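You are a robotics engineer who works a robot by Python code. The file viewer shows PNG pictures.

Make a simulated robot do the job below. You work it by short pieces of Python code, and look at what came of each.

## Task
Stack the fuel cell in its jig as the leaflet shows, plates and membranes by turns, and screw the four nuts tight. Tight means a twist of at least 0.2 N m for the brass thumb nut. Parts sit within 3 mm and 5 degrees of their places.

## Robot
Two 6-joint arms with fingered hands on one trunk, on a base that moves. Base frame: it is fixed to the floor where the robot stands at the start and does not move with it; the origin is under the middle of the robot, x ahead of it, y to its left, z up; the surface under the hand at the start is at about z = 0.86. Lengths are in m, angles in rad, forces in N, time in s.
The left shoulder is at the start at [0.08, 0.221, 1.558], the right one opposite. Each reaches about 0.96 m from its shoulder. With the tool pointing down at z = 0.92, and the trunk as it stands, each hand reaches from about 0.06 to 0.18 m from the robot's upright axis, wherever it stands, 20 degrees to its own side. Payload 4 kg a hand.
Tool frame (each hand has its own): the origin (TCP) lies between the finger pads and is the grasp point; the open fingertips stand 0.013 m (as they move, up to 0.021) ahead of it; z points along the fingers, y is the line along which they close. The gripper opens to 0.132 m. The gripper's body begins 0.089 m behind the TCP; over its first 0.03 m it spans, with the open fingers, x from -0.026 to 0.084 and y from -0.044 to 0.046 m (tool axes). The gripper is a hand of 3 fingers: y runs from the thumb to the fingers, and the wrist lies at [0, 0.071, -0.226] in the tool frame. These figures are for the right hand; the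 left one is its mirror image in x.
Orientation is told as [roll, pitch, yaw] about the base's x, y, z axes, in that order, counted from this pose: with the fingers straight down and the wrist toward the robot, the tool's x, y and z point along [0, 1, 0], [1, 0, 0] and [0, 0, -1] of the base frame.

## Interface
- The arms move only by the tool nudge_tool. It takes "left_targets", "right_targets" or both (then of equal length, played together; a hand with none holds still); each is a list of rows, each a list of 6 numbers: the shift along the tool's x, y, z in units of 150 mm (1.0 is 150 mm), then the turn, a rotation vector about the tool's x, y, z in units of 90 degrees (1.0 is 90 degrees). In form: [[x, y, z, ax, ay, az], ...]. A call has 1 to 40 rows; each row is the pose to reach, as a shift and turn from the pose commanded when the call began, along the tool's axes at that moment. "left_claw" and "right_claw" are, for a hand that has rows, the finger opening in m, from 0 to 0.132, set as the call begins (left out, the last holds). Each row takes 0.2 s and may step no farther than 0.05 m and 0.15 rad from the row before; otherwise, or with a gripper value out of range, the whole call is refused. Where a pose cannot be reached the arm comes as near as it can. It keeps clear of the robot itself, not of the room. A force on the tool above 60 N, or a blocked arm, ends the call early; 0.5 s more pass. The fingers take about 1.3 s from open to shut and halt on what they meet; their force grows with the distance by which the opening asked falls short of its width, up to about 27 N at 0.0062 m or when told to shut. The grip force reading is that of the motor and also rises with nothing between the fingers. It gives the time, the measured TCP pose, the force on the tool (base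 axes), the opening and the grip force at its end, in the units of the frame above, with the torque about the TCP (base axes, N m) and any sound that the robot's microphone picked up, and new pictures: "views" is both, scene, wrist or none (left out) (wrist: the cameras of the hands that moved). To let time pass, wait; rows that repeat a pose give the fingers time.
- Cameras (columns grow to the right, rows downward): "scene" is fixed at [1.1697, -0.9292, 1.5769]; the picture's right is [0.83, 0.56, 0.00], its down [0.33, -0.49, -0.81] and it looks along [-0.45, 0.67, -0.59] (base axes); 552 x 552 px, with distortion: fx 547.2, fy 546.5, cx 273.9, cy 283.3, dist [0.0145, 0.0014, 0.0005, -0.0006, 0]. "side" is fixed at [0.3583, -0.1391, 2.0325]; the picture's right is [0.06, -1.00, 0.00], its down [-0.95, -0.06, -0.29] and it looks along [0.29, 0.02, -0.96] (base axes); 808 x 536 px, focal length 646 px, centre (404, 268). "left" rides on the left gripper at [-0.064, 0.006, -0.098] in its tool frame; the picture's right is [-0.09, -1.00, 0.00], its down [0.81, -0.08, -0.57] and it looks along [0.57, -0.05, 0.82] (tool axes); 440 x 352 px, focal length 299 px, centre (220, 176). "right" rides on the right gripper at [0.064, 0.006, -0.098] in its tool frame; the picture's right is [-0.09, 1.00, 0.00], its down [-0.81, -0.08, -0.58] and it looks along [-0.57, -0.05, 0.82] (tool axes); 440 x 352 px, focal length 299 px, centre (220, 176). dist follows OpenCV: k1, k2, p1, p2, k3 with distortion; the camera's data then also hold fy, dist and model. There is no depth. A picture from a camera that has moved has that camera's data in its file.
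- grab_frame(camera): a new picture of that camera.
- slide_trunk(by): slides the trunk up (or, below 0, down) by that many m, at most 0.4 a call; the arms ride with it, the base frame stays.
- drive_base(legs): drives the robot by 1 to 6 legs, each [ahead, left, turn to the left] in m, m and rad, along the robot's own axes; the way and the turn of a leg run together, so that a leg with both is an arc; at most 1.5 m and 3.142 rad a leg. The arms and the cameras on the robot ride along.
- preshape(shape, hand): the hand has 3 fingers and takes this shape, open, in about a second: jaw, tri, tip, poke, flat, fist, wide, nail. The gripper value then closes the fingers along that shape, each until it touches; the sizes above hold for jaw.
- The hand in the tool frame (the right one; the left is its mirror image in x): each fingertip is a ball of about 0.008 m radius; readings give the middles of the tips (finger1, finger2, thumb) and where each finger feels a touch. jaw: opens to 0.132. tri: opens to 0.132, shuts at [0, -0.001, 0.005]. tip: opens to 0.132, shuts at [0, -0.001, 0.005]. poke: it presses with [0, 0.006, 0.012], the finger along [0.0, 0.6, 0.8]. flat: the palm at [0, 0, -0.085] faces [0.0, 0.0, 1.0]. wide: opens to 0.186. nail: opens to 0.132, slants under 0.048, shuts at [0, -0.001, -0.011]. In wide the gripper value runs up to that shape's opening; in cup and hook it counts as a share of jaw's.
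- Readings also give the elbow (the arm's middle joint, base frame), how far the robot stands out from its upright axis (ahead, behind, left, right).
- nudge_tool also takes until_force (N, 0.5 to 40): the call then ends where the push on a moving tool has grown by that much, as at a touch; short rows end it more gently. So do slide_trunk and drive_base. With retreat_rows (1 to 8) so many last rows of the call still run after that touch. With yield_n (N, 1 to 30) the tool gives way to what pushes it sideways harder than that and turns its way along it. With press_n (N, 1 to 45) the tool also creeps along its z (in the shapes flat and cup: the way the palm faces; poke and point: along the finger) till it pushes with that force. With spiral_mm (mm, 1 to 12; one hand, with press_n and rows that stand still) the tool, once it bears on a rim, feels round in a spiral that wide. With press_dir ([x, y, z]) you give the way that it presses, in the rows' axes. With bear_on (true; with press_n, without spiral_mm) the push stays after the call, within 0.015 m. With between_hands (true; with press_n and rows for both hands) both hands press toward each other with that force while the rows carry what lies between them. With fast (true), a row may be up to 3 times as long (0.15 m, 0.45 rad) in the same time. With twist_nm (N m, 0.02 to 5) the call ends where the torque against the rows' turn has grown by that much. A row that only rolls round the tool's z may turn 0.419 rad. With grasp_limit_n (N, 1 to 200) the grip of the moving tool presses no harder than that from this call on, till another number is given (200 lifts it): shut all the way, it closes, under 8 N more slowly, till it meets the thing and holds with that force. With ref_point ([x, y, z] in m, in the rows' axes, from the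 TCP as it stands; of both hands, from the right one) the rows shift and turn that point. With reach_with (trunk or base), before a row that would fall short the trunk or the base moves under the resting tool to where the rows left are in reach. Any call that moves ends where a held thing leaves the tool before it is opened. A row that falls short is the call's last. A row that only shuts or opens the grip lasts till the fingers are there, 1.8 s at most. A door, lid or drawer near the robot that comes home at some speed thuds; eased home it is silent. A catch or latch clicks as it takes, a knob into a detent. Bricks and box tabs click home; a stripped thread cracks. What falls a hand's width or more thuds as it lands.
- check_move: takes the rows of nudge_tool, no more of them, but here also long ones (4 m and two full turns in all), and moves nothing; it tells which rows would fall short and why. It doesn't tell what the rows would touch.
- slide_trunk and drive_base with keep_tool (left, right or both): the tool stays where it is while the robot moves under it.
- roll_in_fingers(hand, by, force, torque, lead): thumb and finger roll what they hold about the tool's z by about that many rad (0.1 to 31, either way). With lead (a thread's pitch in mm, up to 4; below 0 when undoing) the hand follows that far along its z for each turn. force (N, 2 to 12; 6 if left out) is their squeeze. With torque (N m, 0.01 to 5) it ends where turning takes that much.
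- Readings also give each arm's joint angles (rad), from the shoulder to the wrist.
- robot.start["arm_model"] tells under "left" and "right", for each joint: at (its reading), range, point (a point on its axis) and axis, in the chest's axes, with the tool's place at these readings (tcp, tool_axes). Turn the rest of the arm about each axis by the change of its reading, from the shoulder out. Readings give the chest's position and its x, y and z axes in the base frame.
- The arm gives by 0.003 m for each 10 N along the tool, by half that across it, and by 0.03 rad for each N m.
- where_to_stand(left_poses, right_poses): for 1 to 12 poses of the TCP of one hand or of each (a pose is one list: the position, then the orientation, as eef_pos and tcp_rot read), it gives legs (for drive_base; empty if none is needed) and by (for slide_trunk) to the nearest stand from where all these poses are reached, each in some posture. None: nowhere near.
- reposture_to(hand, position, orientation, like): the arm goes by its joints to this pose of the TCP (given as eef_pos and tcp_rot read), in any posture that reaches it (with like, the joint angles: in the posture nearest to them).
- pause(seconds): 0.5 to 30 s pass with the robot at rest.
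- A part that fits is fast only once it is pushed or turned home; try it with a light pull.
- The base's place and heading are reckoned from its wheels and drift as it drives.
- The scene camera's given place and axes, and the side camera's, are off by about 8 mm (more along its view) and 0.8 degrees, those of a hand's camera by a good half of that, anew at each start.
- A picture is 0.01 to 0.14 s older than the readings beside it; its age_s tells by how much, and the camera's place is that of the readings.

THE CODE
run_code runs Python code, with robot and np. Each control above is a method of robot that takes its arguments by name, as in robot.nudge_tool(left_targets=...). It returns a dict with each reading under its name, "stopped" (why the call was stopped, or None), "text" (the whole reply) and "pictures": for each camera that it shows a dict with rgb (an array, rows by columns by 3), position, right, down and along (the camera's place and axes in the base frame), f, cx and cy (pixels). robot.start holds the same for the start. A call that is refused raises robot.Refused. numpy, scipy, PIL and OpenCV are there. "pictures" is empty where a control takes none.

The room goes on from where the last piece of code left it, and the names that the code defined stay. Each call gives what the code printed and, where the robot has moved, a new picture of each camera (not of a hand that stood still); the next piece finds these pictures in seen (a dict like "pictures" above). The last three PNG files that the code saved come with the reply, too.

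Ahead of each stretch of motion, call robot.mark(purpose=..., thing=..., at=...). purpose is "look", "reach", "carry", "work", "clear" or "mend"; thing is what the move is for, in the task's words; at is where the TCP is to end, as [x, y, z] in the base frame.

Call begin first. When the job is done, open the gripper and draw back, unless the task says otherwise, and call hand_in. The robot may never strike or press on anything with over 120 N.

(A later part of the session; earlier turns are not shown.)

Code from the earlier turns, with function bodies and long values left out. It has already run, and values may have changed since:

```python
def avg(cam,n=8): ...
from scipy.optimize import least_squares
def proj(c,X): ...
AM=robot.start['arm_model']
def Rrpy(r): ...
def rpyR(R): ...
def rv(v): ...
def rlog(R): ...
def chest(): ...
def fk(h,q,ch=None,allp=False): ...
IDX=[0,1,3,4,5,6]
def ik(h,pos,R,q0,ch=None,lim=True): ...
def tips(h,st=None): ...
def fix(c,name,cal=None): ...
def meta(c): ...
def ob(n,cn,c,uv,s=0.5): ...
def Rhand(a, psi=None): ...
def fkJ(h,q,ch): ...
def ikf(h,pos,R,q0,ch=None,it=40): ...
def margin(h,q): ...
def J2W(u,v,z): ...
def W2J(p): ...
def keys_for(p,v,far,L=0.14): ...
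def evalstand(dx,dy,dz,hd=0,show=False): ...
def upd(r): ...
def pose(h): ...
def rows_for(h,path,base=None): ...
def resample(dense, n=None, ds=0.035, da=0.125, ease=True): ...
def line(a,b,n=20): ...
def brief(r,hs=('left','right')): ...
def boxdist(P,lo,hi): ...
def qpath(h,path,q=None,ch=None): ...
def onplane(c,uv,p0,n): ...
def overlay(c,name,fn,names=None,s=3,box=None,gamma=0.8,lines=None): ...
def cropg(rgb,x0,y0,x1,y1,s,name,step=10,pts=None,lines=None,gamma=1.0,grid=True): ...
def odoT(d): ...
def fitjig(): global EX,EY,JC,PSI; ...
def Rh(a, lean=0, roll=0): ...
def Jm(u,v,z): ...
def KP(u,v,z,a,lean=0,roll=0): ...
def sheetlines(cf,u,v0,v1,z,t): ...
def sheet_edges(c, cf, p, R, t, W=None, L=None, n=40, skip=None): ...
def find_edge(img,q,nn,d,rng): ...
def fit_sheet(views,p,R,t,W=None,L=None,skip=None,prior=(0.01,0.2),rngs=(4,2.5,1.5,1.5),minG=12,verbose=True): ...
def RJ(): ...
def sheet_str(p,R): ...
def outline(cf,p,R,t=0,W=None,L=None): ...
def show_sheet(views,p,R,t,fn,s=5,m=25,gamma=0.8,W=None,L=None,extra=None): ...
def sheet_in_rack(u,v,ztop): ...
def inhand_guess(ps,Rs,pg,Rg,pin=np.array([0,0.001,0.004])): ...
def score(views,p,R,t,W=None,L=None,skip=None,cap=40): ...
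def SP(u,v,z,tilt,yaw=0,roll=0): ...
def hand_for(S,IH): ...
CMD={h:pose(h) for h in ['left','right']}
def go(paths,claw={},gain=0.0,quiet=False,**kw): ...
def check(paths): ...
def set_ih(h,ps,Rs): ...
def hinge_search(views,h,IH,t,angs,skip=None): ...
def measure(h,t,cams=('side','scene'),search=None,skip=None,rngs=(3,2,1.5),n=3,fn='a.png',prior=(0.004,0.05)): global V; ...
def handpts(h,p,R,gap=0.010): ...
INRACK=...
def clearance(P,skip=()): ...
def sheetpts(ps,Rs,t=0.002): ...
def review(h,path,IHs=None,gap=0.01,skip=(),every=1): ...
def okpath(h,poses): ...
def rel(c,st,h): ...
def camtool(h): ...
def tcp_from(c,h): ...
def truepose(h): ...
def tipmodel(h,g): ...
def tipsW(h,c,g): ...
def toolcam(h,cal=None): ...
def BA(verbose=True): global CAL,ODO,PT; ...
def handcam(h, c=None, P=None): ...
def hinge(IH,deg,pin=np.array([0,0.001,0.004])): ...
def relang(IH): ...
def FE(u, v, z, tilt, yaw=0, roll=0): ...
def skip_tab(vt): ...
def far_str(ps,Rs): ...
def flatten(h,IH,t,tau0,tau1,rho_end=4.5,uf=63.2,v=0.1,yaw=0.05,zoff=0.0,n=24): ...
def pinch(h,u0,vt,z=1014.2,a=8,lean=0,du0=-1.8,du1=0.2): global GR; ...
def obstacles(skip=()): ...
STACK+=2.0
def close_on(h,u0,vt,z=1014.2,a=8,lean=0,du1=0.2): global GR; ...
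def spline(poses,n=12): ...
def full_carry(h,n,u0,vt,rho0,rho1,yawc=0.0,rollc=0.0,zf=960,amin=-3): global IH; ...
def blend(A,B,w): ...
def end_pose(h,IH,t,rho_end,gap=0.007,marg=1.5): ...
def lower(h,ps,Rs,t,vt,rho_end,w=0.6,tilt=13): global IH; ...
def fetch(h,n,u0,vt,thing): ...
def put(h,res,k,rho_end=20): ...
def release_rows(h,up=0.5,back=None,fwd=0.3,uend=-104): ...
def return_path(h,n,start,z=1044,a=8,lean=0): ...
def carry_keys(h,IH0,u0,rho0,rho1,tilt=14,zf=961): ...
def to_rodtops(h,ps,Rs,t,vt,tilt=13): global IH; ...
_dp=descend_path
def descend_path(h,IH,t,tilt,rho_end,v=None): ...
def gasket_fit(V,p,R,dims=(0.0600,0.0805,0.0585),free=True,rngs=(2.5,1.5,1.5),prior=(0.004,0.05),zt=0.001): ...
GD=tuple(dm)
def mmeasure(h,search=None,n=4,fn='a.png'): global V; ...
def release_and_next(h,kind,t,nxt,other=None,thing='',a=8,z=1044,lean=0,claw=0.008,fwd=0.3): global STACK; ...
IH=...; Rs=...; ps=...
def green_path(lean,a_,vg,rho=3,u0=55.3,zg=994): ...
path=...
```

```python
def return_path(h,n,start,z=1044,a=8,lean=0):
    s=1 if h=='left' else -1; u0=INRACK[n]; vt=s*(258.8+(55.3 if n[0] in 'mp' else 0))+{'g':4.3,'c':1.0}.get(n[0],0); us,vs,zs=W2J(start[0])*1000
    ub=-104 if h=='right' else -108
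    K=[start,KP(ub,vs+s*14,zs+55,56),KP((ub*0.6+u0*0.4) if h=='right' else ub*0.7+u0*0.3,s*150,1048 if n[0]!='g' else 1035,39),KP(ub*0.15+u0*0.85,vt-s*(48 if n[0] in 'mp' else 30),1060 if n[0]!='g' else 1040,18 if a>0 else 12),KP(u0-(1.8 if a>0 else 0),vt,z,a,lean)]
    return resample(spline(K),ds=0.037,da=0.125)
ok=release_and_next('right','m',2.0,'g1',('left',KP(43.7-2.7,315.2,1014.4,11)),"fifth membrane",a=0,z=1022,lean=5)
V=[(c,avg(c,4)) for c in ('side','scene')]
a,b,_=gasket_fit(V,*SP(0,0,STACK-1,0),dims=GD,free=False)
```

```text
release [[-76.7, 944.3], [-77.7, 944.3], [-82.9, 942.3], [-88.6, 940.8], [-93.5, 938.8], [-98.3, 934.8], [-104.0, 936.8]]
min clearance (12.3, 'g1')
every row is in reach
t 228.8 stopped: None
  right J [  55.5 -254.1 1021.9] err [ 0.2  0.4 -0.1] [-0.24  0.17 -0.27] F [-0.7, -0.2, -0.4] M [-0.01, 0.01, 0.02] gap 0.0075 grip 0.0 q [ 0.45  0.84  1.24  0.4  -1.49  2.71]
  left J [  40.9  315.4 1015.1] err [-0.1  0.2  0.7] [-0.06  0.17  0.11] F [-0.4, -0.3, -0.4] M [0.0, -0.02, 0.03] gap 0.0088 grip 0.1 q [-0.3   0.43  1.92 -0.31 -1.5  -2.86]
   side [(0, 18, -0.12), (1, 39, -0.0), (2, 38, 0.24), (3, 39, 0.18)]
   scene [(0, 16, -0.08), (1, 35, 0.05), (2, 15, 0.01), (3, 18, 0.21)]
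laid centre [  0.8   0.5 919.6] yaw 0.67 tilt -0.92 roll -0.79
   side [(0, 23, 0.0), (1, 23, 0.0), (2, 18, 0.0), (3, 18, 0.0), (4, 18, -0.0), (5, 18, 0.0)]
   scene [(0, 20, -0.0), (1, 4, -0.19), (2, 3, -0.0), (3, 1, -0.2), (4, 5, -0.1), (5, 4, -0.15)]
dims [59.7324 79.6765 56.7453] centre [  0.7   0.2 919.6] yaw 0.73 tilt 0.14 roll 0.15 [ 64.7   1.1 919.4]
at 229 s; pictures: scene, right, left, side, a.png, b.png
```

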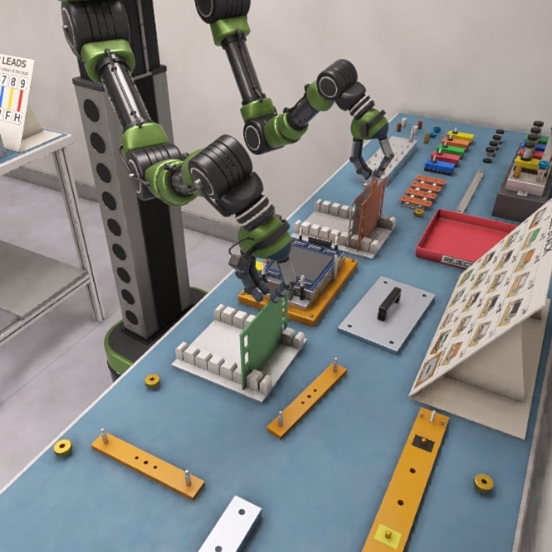

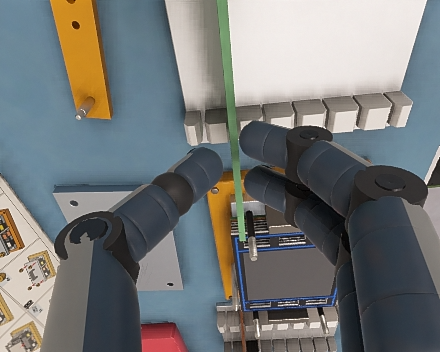

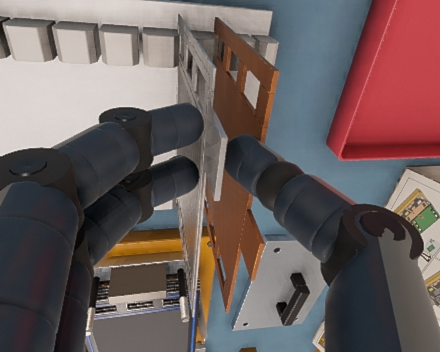

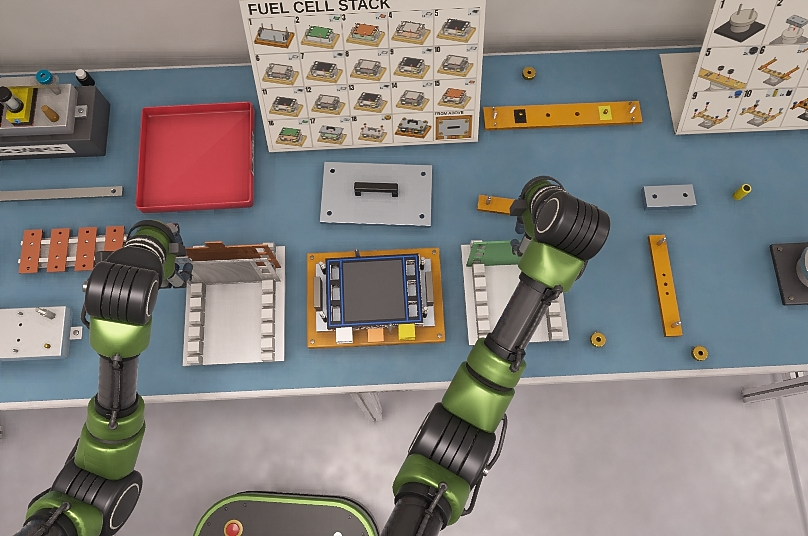

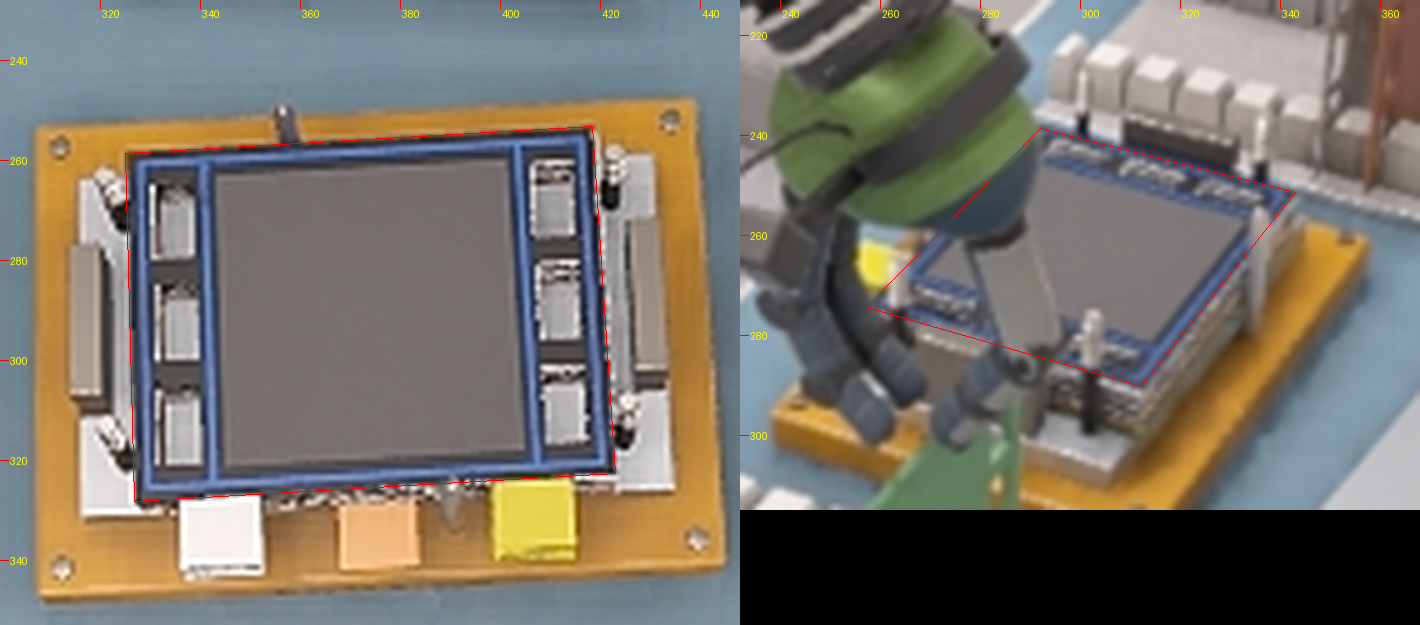

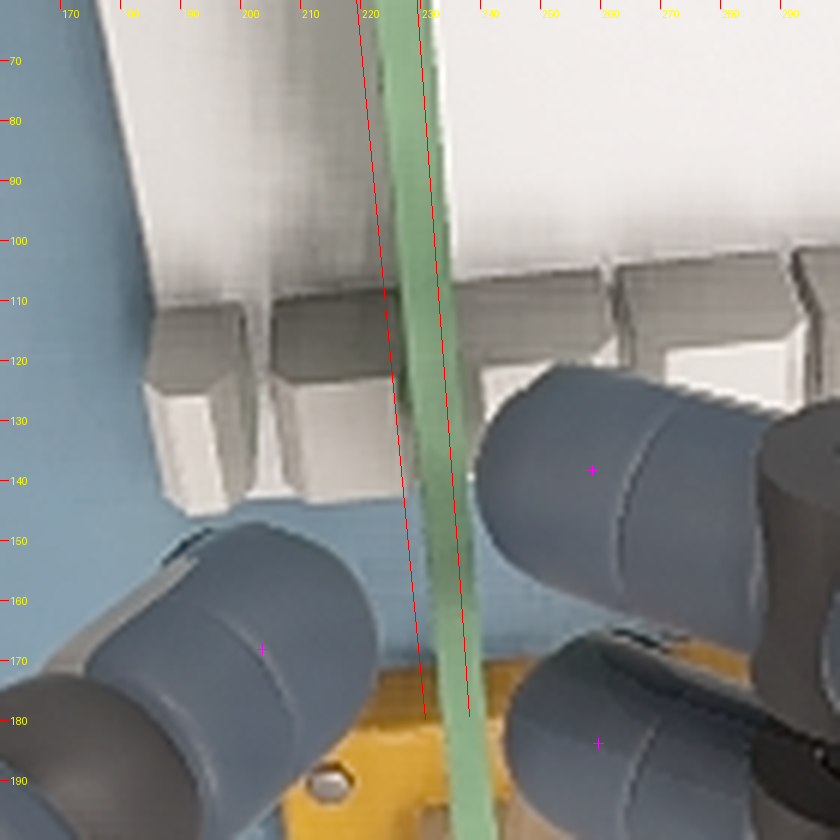

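```python
INRACK['g1']=54.0
OCC={'scene':np.array([(220,190),(292,190),(293,255),(300,283),(293,298),(270,308),(220,305)],np.float32)}
import cv2
def fit_sheet(views,p,R,t,W=None,L=None,skip=None,prior=(0.01,0.2),rngs=(4,2.5,1.5,1.5),minG=12,verbose=True):
    p=np.array(p,float);R=R.copy();p00,R00=p.copy(),R.copy()
    for rng in rngs:
        M=[]
        for name,c in views:
            cf=fix(c,name); img=c.get('fl',c['rgb'].astype(np.float32)); Xs=[];Ns=[];Qs=[];Ks=[]
            for k,X,nn,d in sheet_edges(c,cf,p,R,t,W,L,skip=(lambda k,X:skip(name,k,X)) if skip else None):
                q=proj(cf,p+R@X)[0]
                if not(3<q[0]<img.shape[1]-3 and 3<q[1]<img.shape[0]-3): continue
                if name in OCC and cv2.pointPolygonTest(OCC[name],(float(q[0]),float(q[1])),False)>=0: continue
                s,g=find_edge(img,q,nn,d,rng)
                if g>minG: Xs.append(X);Ns.append(nn);Qs.append(q+nn*s);Ks.append(k)
            if Xs: M.append((name,cf,np.array(Xs),np.array(Ns),np.array(Qs),np.array(Ks)))
        def res(x): return [((proj(cf,p+x[:3]+Xs@(rv(x[3:])@R).T)-Qs)*Ns).sum(1) for _,cf,Xs,Ns,Qs,Ks in M]
        def f(x): return np.r_[np.concatenate(res(x))/0.3,(p+x[:3]-p00)/prior[0],rlog(rv(x[3:])@R@R00.T)/prior[1]]
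        s=least_squares(f,np.zeros(6),loss='cauchy',f_scale=rng/1.5,x_scale=[.001]*3+[.01]*3)
        E=res(s.x); p=p+s.x[:3]; R=rv(s.x[3:])@R
    if verbose:
        for m,e in zip(M,E): print('  ',m[0],[(k,int((np.abs(e[m[5]==k])<0.7).sum()),round(float(np.median(e[m[5]==k])),2)) for k in range(4) if (m[5]==k).any()])
    return p,R
res=fetch('left','p6',39.9,315.2,"sixth plate")
```

```text
t 230.0 stopped: None
  left J [  40.9  315.7 1014.4] err [0.8 0.5 0.2] [0.28 0.21 0.05] F [-0.8, -0.2, -0.5] M [0.03, 0.14, 0.0] gap 0.0007 grip 27.2 q [-0.29  0.46  1.88 -0.29 -1.55 -2.86]
  | left_touch: [[-0.0104, 0.0022, 0.0053], [0.0121, 0.0019, 0.0051], [0.0004, -0.001, 0.0021]]
sheet clearance (8.8, 'rod4590')
every row is in reach
t 234.7 stopped: None
  left J [-76.6  54.6 993.2] err [ 1.8 -0.  -0.2] [ 0.25 -0.09  0.15] F [0.5, -0.2, 0.1] M [0.04, 0.06, -0.03] gap 0.0003 grip 27.1 q [-1.06  0.24  1.42 -2.04 -1.16 -1.43]
  | left_touch: [[-0.0111, 0.0008, 0.0038], [0.0117, 0.0022, 0.0036], [-0.0001, -0.0007, 0.0031]]
expected centre [ -0.4  -0.3 974.4] yaw 0.25 tilt 13.00 roll 0.00
hinge angle 0.5
   side [(0, 26, -0.35), (1, 40, 0.01), (2, 32, -0.09), (3, 40, -0.13)]
   scene [(1, 40, -0.14), (2, 34, -0.16), (3, 8, 0.68)]
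fit      centre [  1.7   0.2 972.7] yaw 0.50 tilt 12.02 roll 2.37
far edge [ 64.3   0.8 959.4] rel 1.6910899667990498
at 235 s; pictures: scene, left, side, a.png
```

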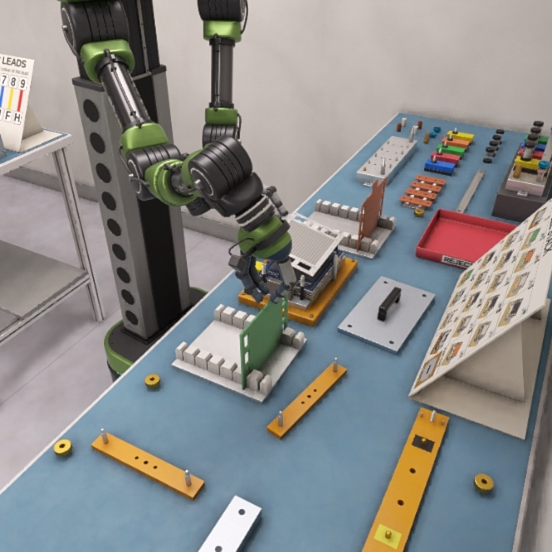

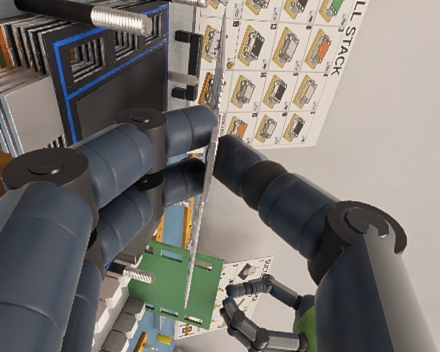

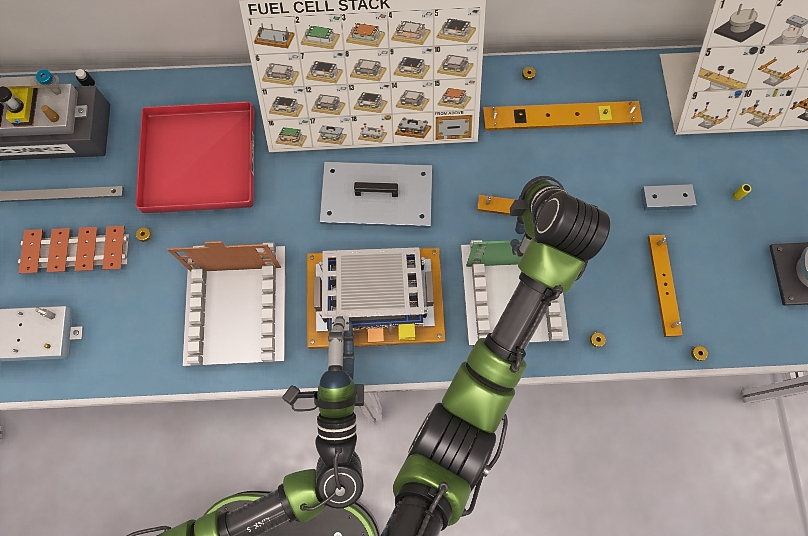

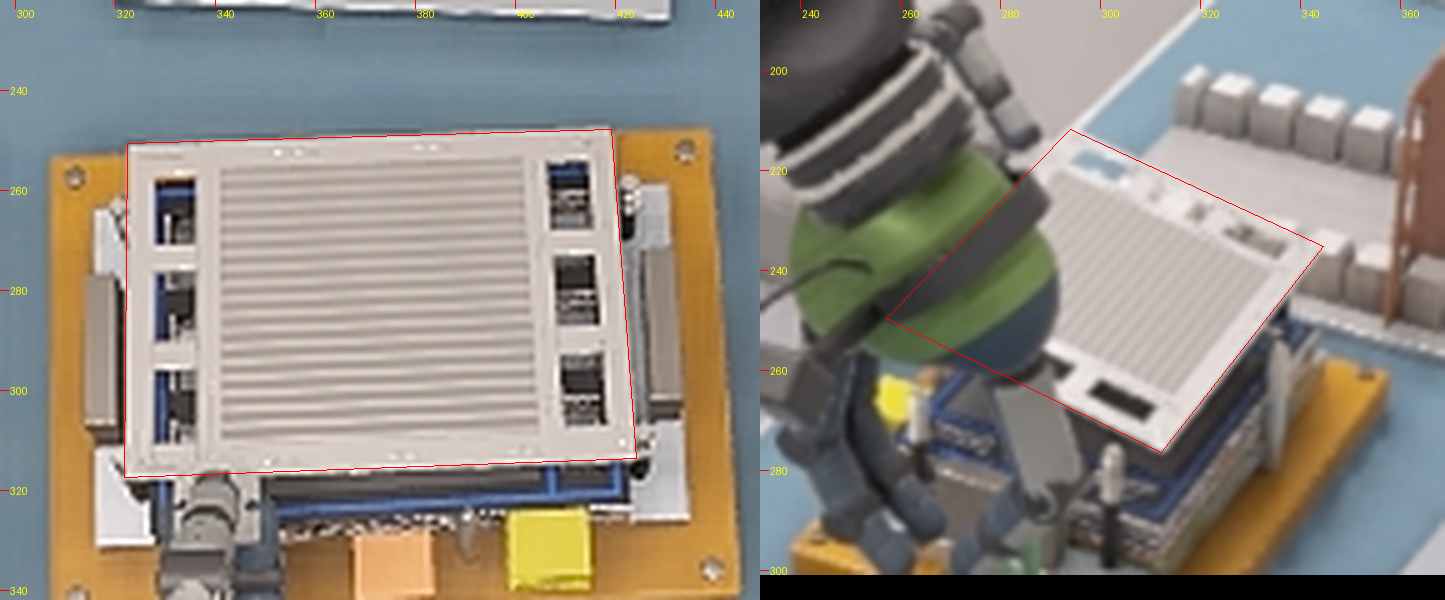

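```python
ps,Rs=to_rodtops('left',*res,0.002,55)
```

```text
t 235.7 stopped: None
  left J [-78.8  54.5 987.1] err [1.2 0.8 0.3] [ 0.14 -0.06  0.22] F [-0.2, -0.9, -0.5] M [0.01, 0.05, 0.03] gap 0.0004 grip 26.8 q [-1.07  0.25  1.41 -2.02 -1.19 -1.4 ]
  | left_touch: [[-0.0109, 0.0009, 0.0053], [0.0117, 0.0014, 0.0039], [-0.0001, -0.0003, 0.003]]
expected centre [  0.   -0.1 966.9] yaw 0.25 tilt 13.00 roll 0.00
   side [(0, 28, -0.13), (1, 40, -0.01), (2, 38, -0.12), (3, 40, -0.08)]
   scene [(1, 40, -0.09), (2, 22, -0.03), (3, 4, 0.77)]
fit      centre [  0.5  -0.7 967. ] yaw 0.30 tilt 12.81 roll -0.33
far edge [ 62.9  -0.3 952.8]
at 236 s; pictures: scene, left, side, a.png
```

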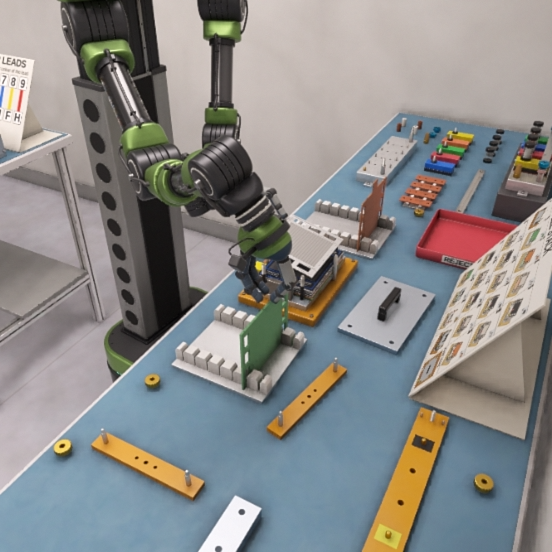

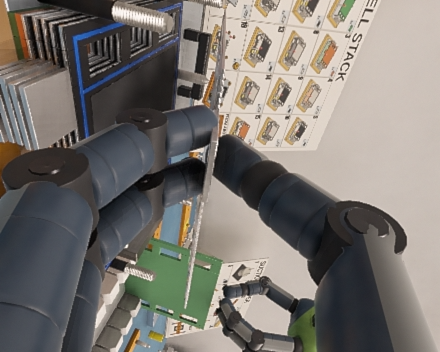

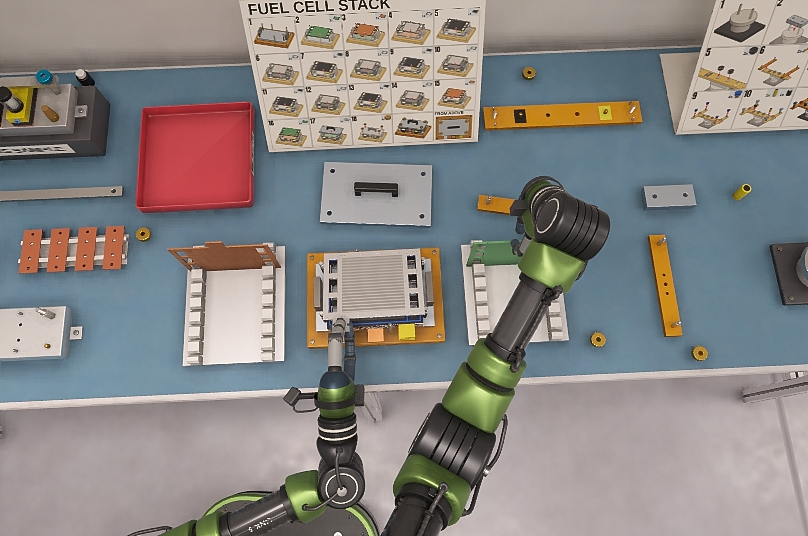

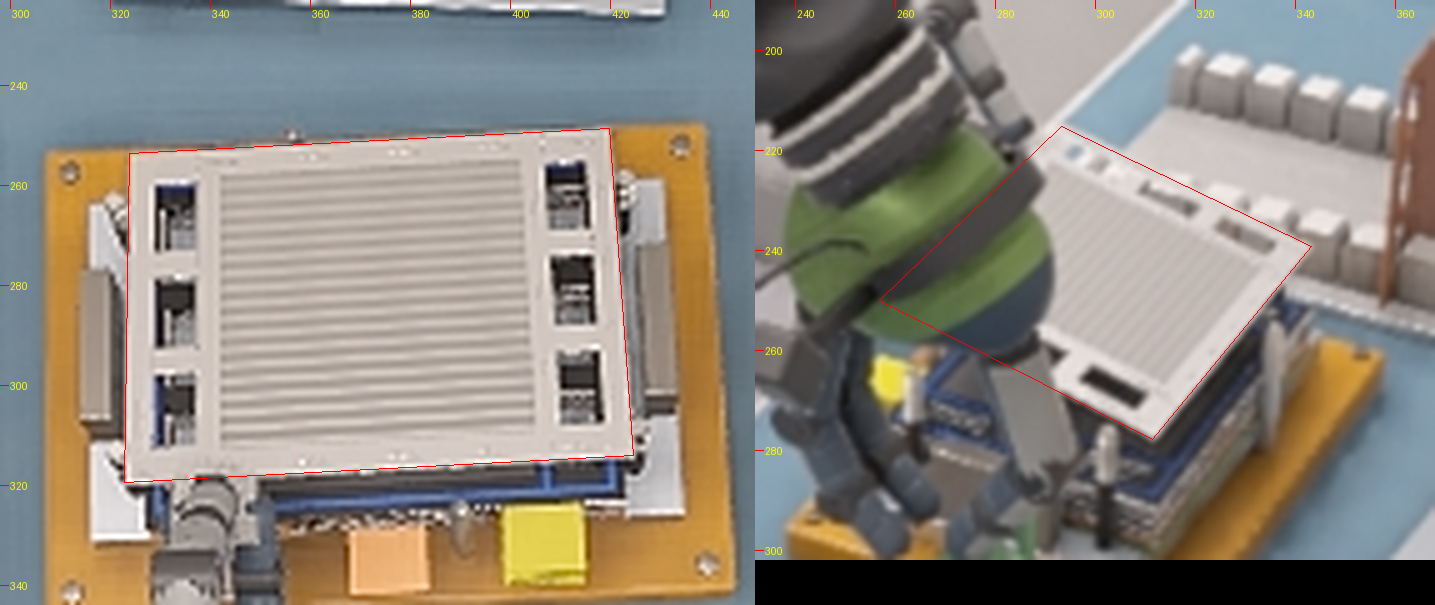

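```python
ok=lower('left',ps,Rs,0.002,55,16,w=0.5); print(ok)
```

```text
end tilt 8.5 TCP [-80.6  53.9 946.3] (2.0, 'laidtab_p')
every row is in reach
t 238.6 stopped: None
  left J [-79.5  54.7 946.7] err [1.1 0.2 0.4] [0.05 0.02 0.09] F [0.6, 1.6, 0.1] M [0.09, -0.09, 0.05] gap 0.0003 grip 26.9 q [-1.06  0.24  1.43 -1.83 -1.15 -1.47]
  | left_touch: [[-0.0109, 0.0004, 0.003], [0.0122, 0.0035, 0.0026], [-0.0004, -0.0016, 0.0039]]
expected centre [  0.4   0.3 931.7] yaw 0.25 tilt 8.50 roll -0.00
hinge angle -1
   side [(0, 28, -0.2), (1, 40, -0.02), (2, 40, 0.08), (3, 38, 0.03)]
   scene [(1, 36, -0.08), (2, 39, -0.08), (3, 4, 0.7)]
fit      centre [ -0.   -0.8 931.9] yaw 0.26 tilt 8.96 roll 0.16
far edge [ 63.2  -0.5 921.9]
True
at 239 s; pictures: scene, left, side, a.png
```

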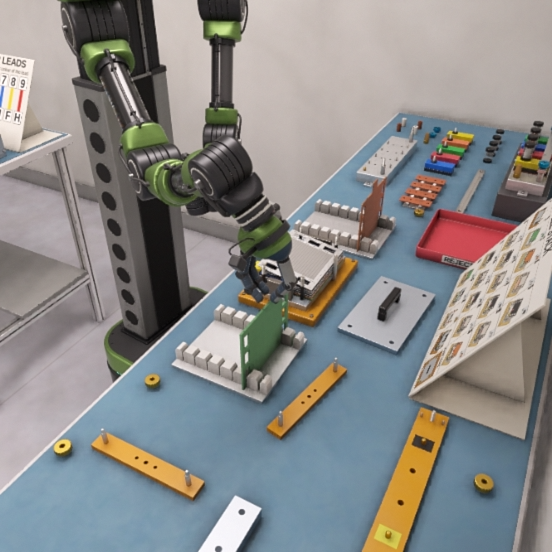

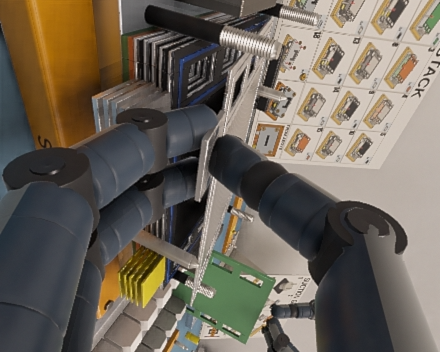

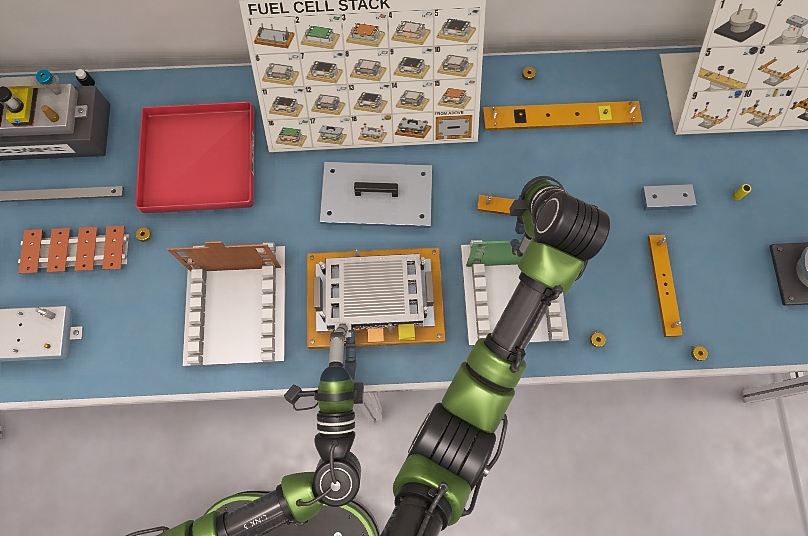

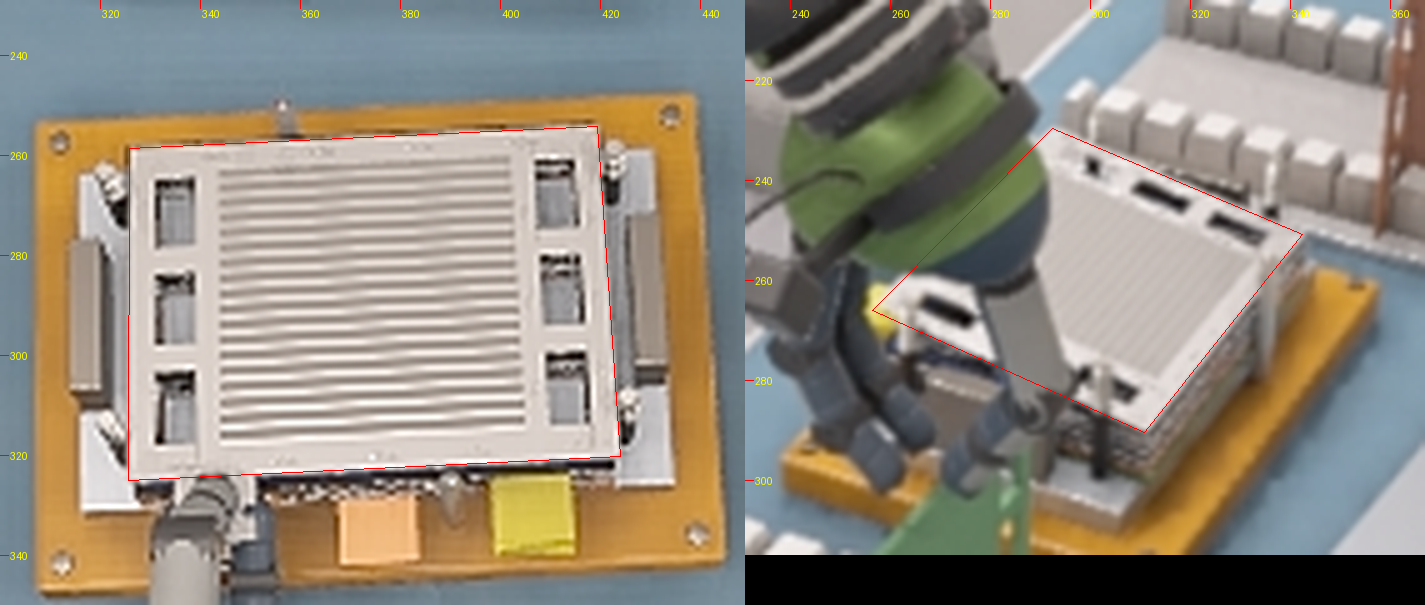

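```python
ok=release_and_next('left','p',2.0,'cu1',None,"sixth plate",a=0,z=1044,lean=-4,fwd=0.7)
```

```text
release [[-79.9, 946.8], [-80.9, 946.8], [-85.7, 944.8], [-90.6, 942.8], [-94.9, 940.8], [-99.1, 937.3], [-104.0, 939.3]]
min clearance (11.0, 'cu1tab')
every row is in reach
t 243.7 stopped: None
  left J [  68.5  259.2 1044.4] err [ 1.5 -0.6  0.4] [ 0.1  -0.06  0.18] F [-0.1, -0.4, -0.2] M [-0.01, 0.03, 0.0] gap 0.0085 grip 0.1 q [-0.32  0.67  1.65 -0.22 -1.64 -2.78]
   side [(0, 26, -0.38), (1, 40, -0.08), (2, 40, 0.07), (3, 40, 0.05)]
   scene [(1, 37, -0.06), (2, 29, -0.09), (3, 4, 0.5)]
laid centre [ -0.3  -0.3 925.7] yaw 0.87 tilt -0.78 roll -2.86
at 244 s; pictures: scene, left, side, a.png, b.png
```

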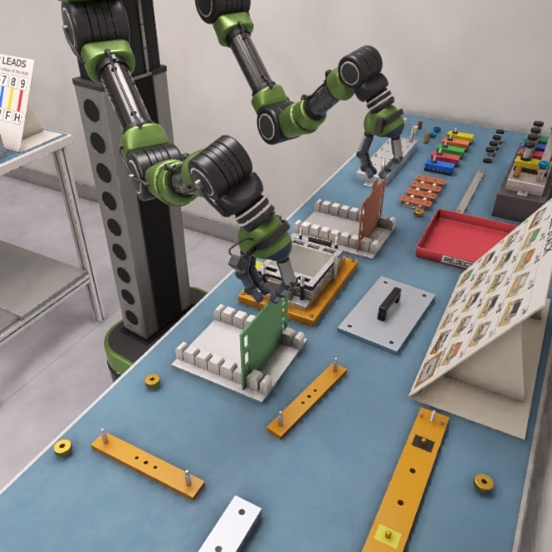

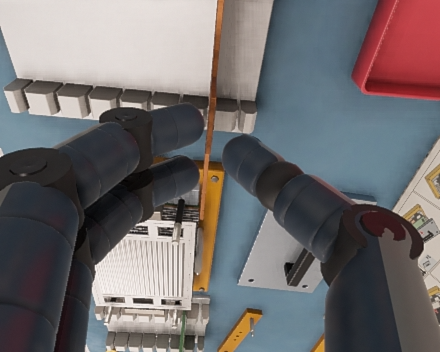

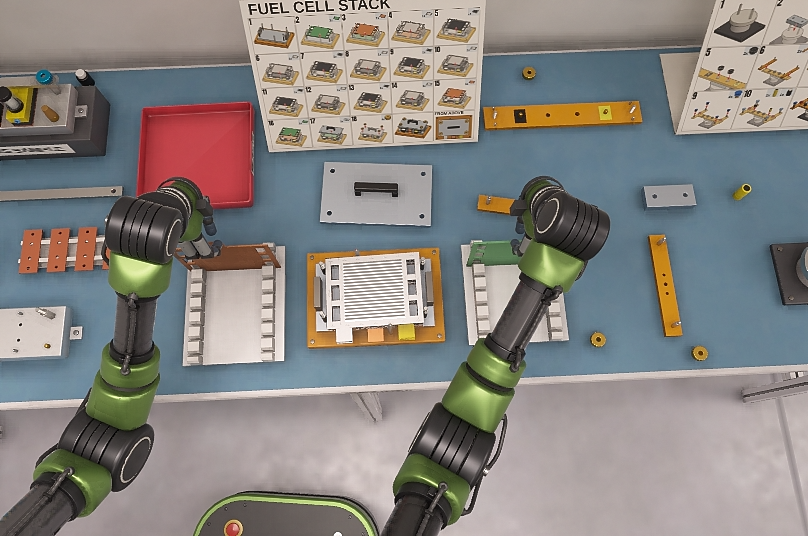

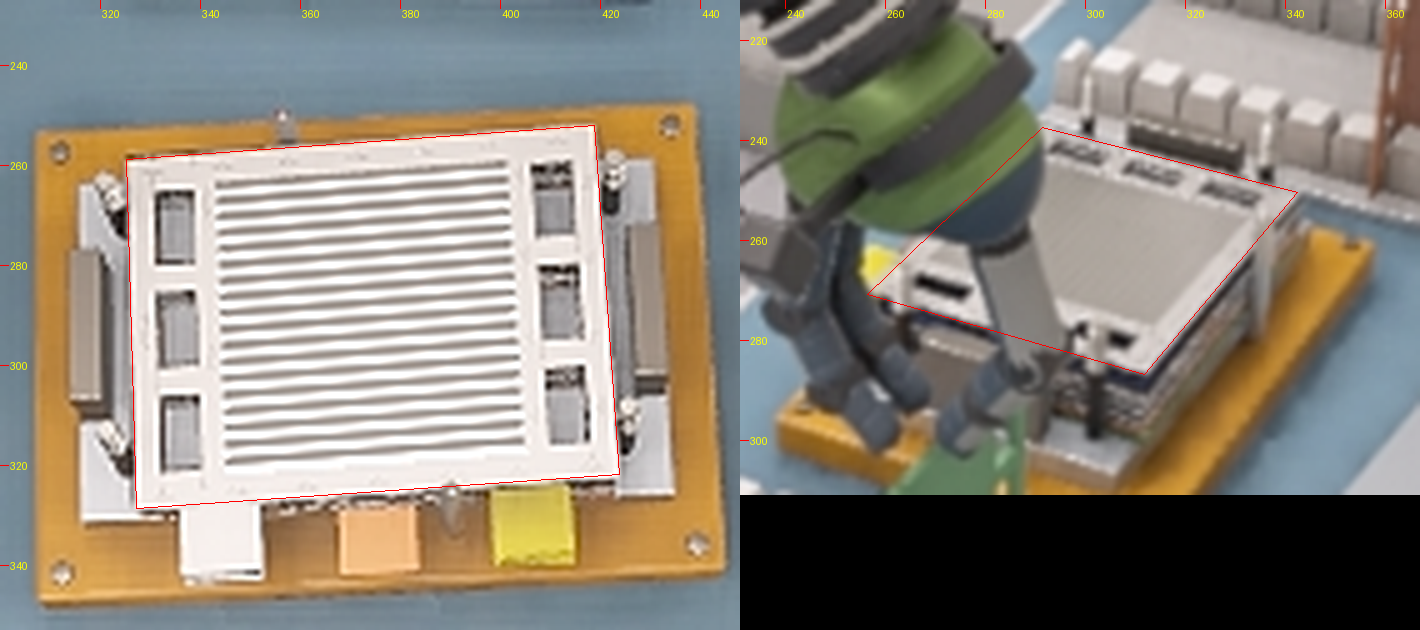

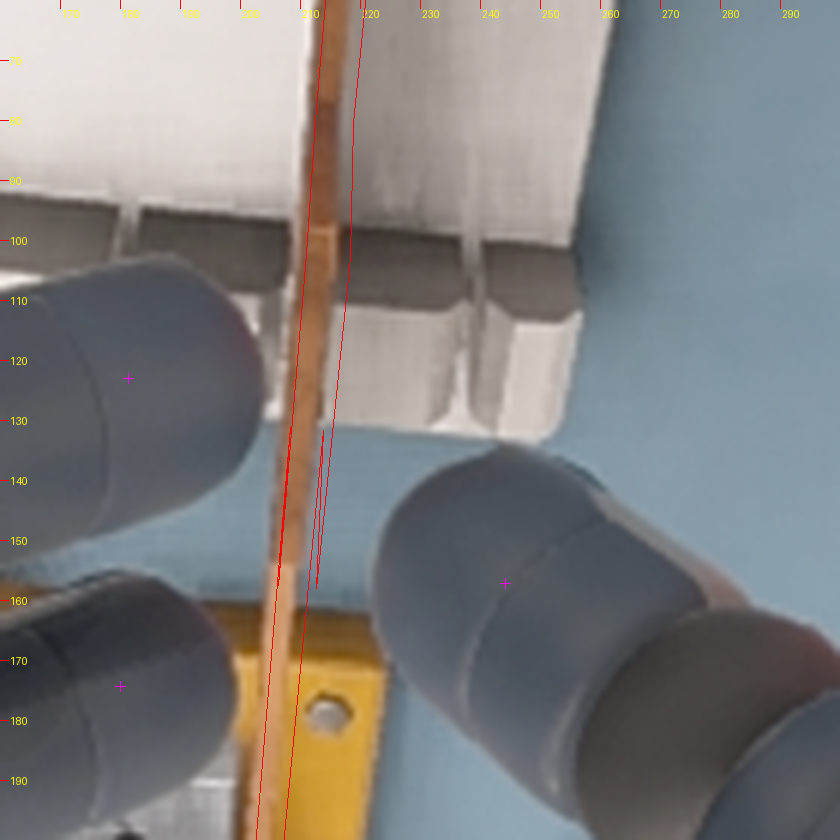

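```python
cr=avg('right',8); cl=avg('left',8); cs=avg('scene',10); cd=avg('side',10)
cropg(cr['rgb'],215,190,350,330,8,'a.png',gamma=0.8)
cropg(cl['rgb'],85,190,220,330,8,'b.png',gamma=0.9)
cropg(cs['rgb'],245,225,355,315,11,'c.png',gamma=0.8)
```

```text
at 244 s; pictures: a.png, b.png, c.png
```

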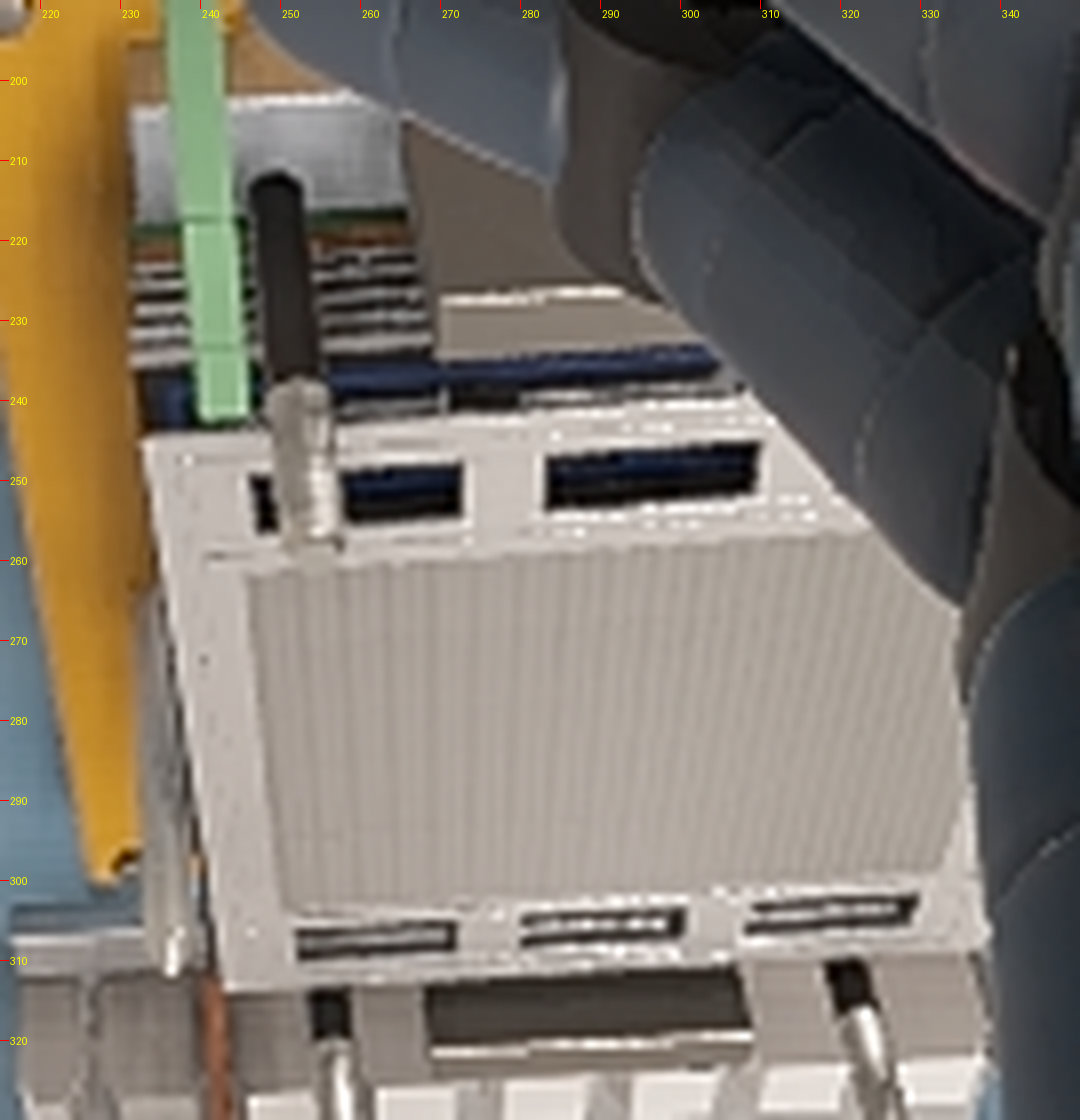

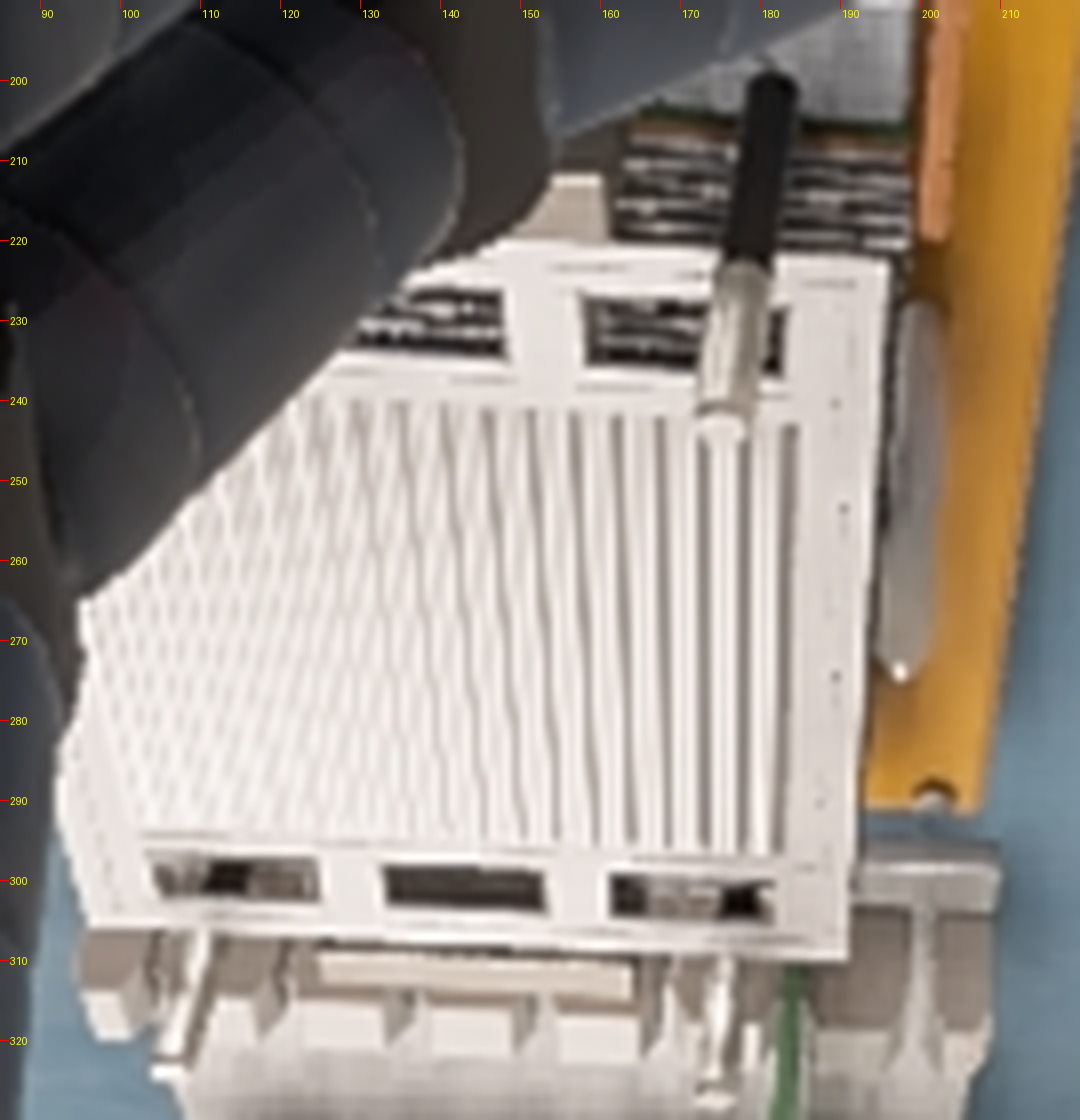

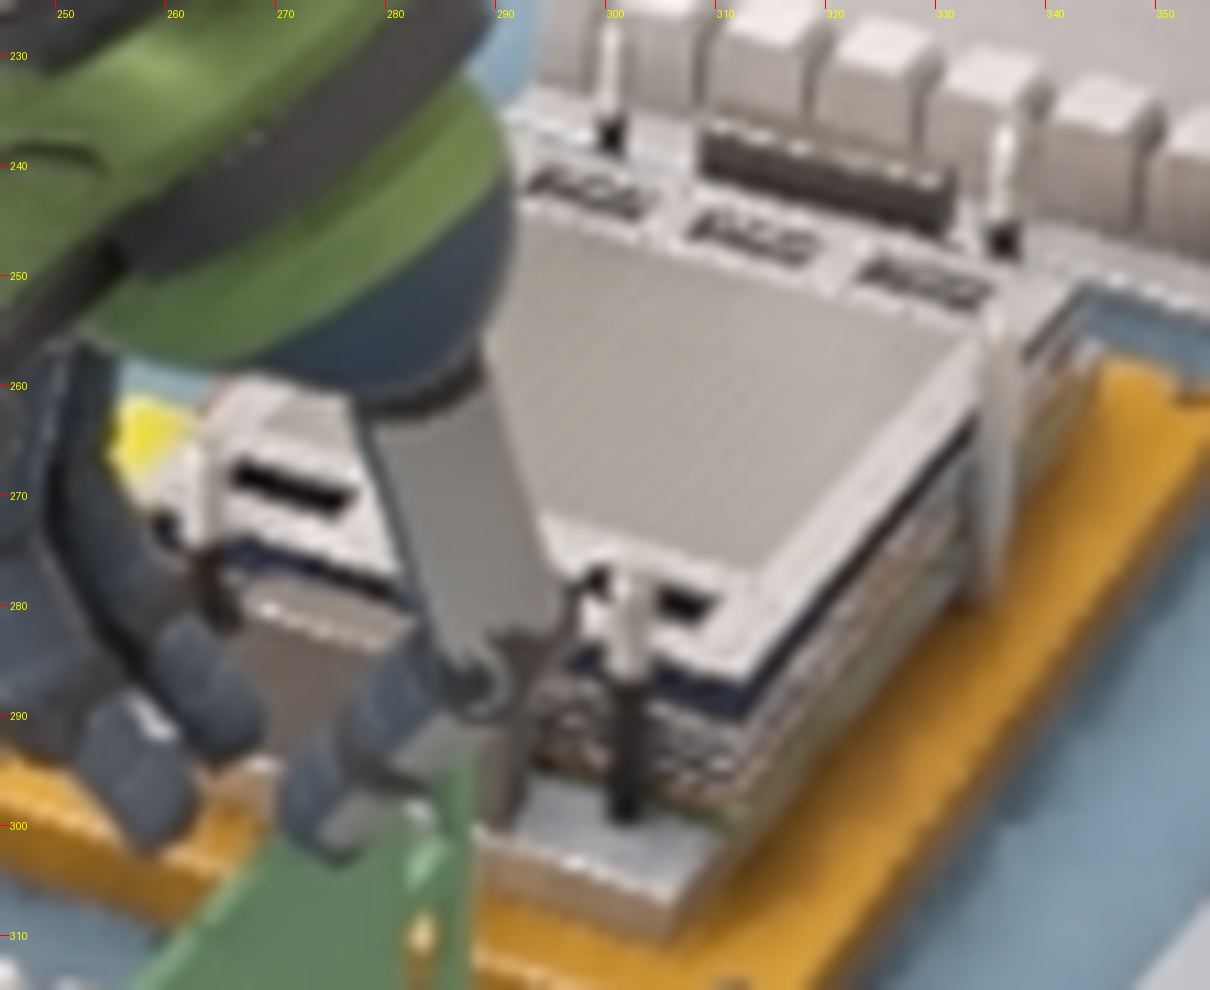

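```python
K=[CMD['right'],KP(45,-215,1030,6,4),KP(-5,-90,992,17,2),KP(-28,-47,962,20,0),KP(-30,-45,949,20,0)]
mp=resample(spline(K),ds=0.035,da=0.12)
review('right',mp+[KP(-30,-45,943,20,0),KP(-30,-41,938,20,0)],gap=0.0)
check({'right':mp})
```

```text
0 [  53. -245. 1026.] [ 0.44  0.81  1.29  0.41 -1.49  2.72] marg 0.28 j5  hand (14.3, 'g1') 
1 [  47. -223. 1030.] [ 0.42  0.74  1.44  0.42 -1.49  2.75] marg 0.25 j5  hand (19.8, 'g1') 
2 [  38. -193. 1028.] [ 0.39  0.64  1.59  0.41 -1.48  2.79] marg 0.22 j5  hand (18.6, 'g1') 
3 [  27. -165. 1021.] [ 0.36  0.55  1.71  0.4  -1.45  2.81] marg 0.19 j5  hand (18.5, 'g1') 
4 [  16. -137. 1012.] [ 0.33  0.47  1.81  0.38 -1.42  2.84] marg 0.16 j5  hand (38.0, 'g1') 
5 [   4. -111. 1001.] [ 0.29  0.38  1.9   0.36 -1.38  2.86] marg 0.14 j5  hand (47.5, 'rod-45-90') 
6 [ -8. -85. 989.] [ 0.24  0.29  1.98  0.33 -1.32  2.88] marg 0.12 j5  hand (30.1, 'rod-45-90') 
7 [-20. -60. 976.] [ 0.19  0.21  2.05  0.27 -1.25  2.9 ] marg 0.10 j5  hand (16.8, 'rod-45-90') 
8 [-29. -46. 960.] [ 0.16  0.15  2.07  0.25 -1.19  2.91] marg 0.09 j5  hand (10.5, 'pinN') 
9 [-30. -45. 949.] [ 0.16  0.13  2.06  0.25 -1.16  2.91] marg 0.09 j5  hand (1.8, 'pinN') 
10 [-30. -45. 943.] [ 0.16  0.12  2.05  0.25 -1.15  2.9 ] marg 0.10 j5  hand (-2.7, 'pinN') 
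11 [-30. -41. 938.] [ 0.15  0.11  2.04  0.24 -1.13  2.91] marg 0.09 j5  hand (-6.2, 'pinN') 
every row is in reach
at 244 s; pictures: scene, side
```

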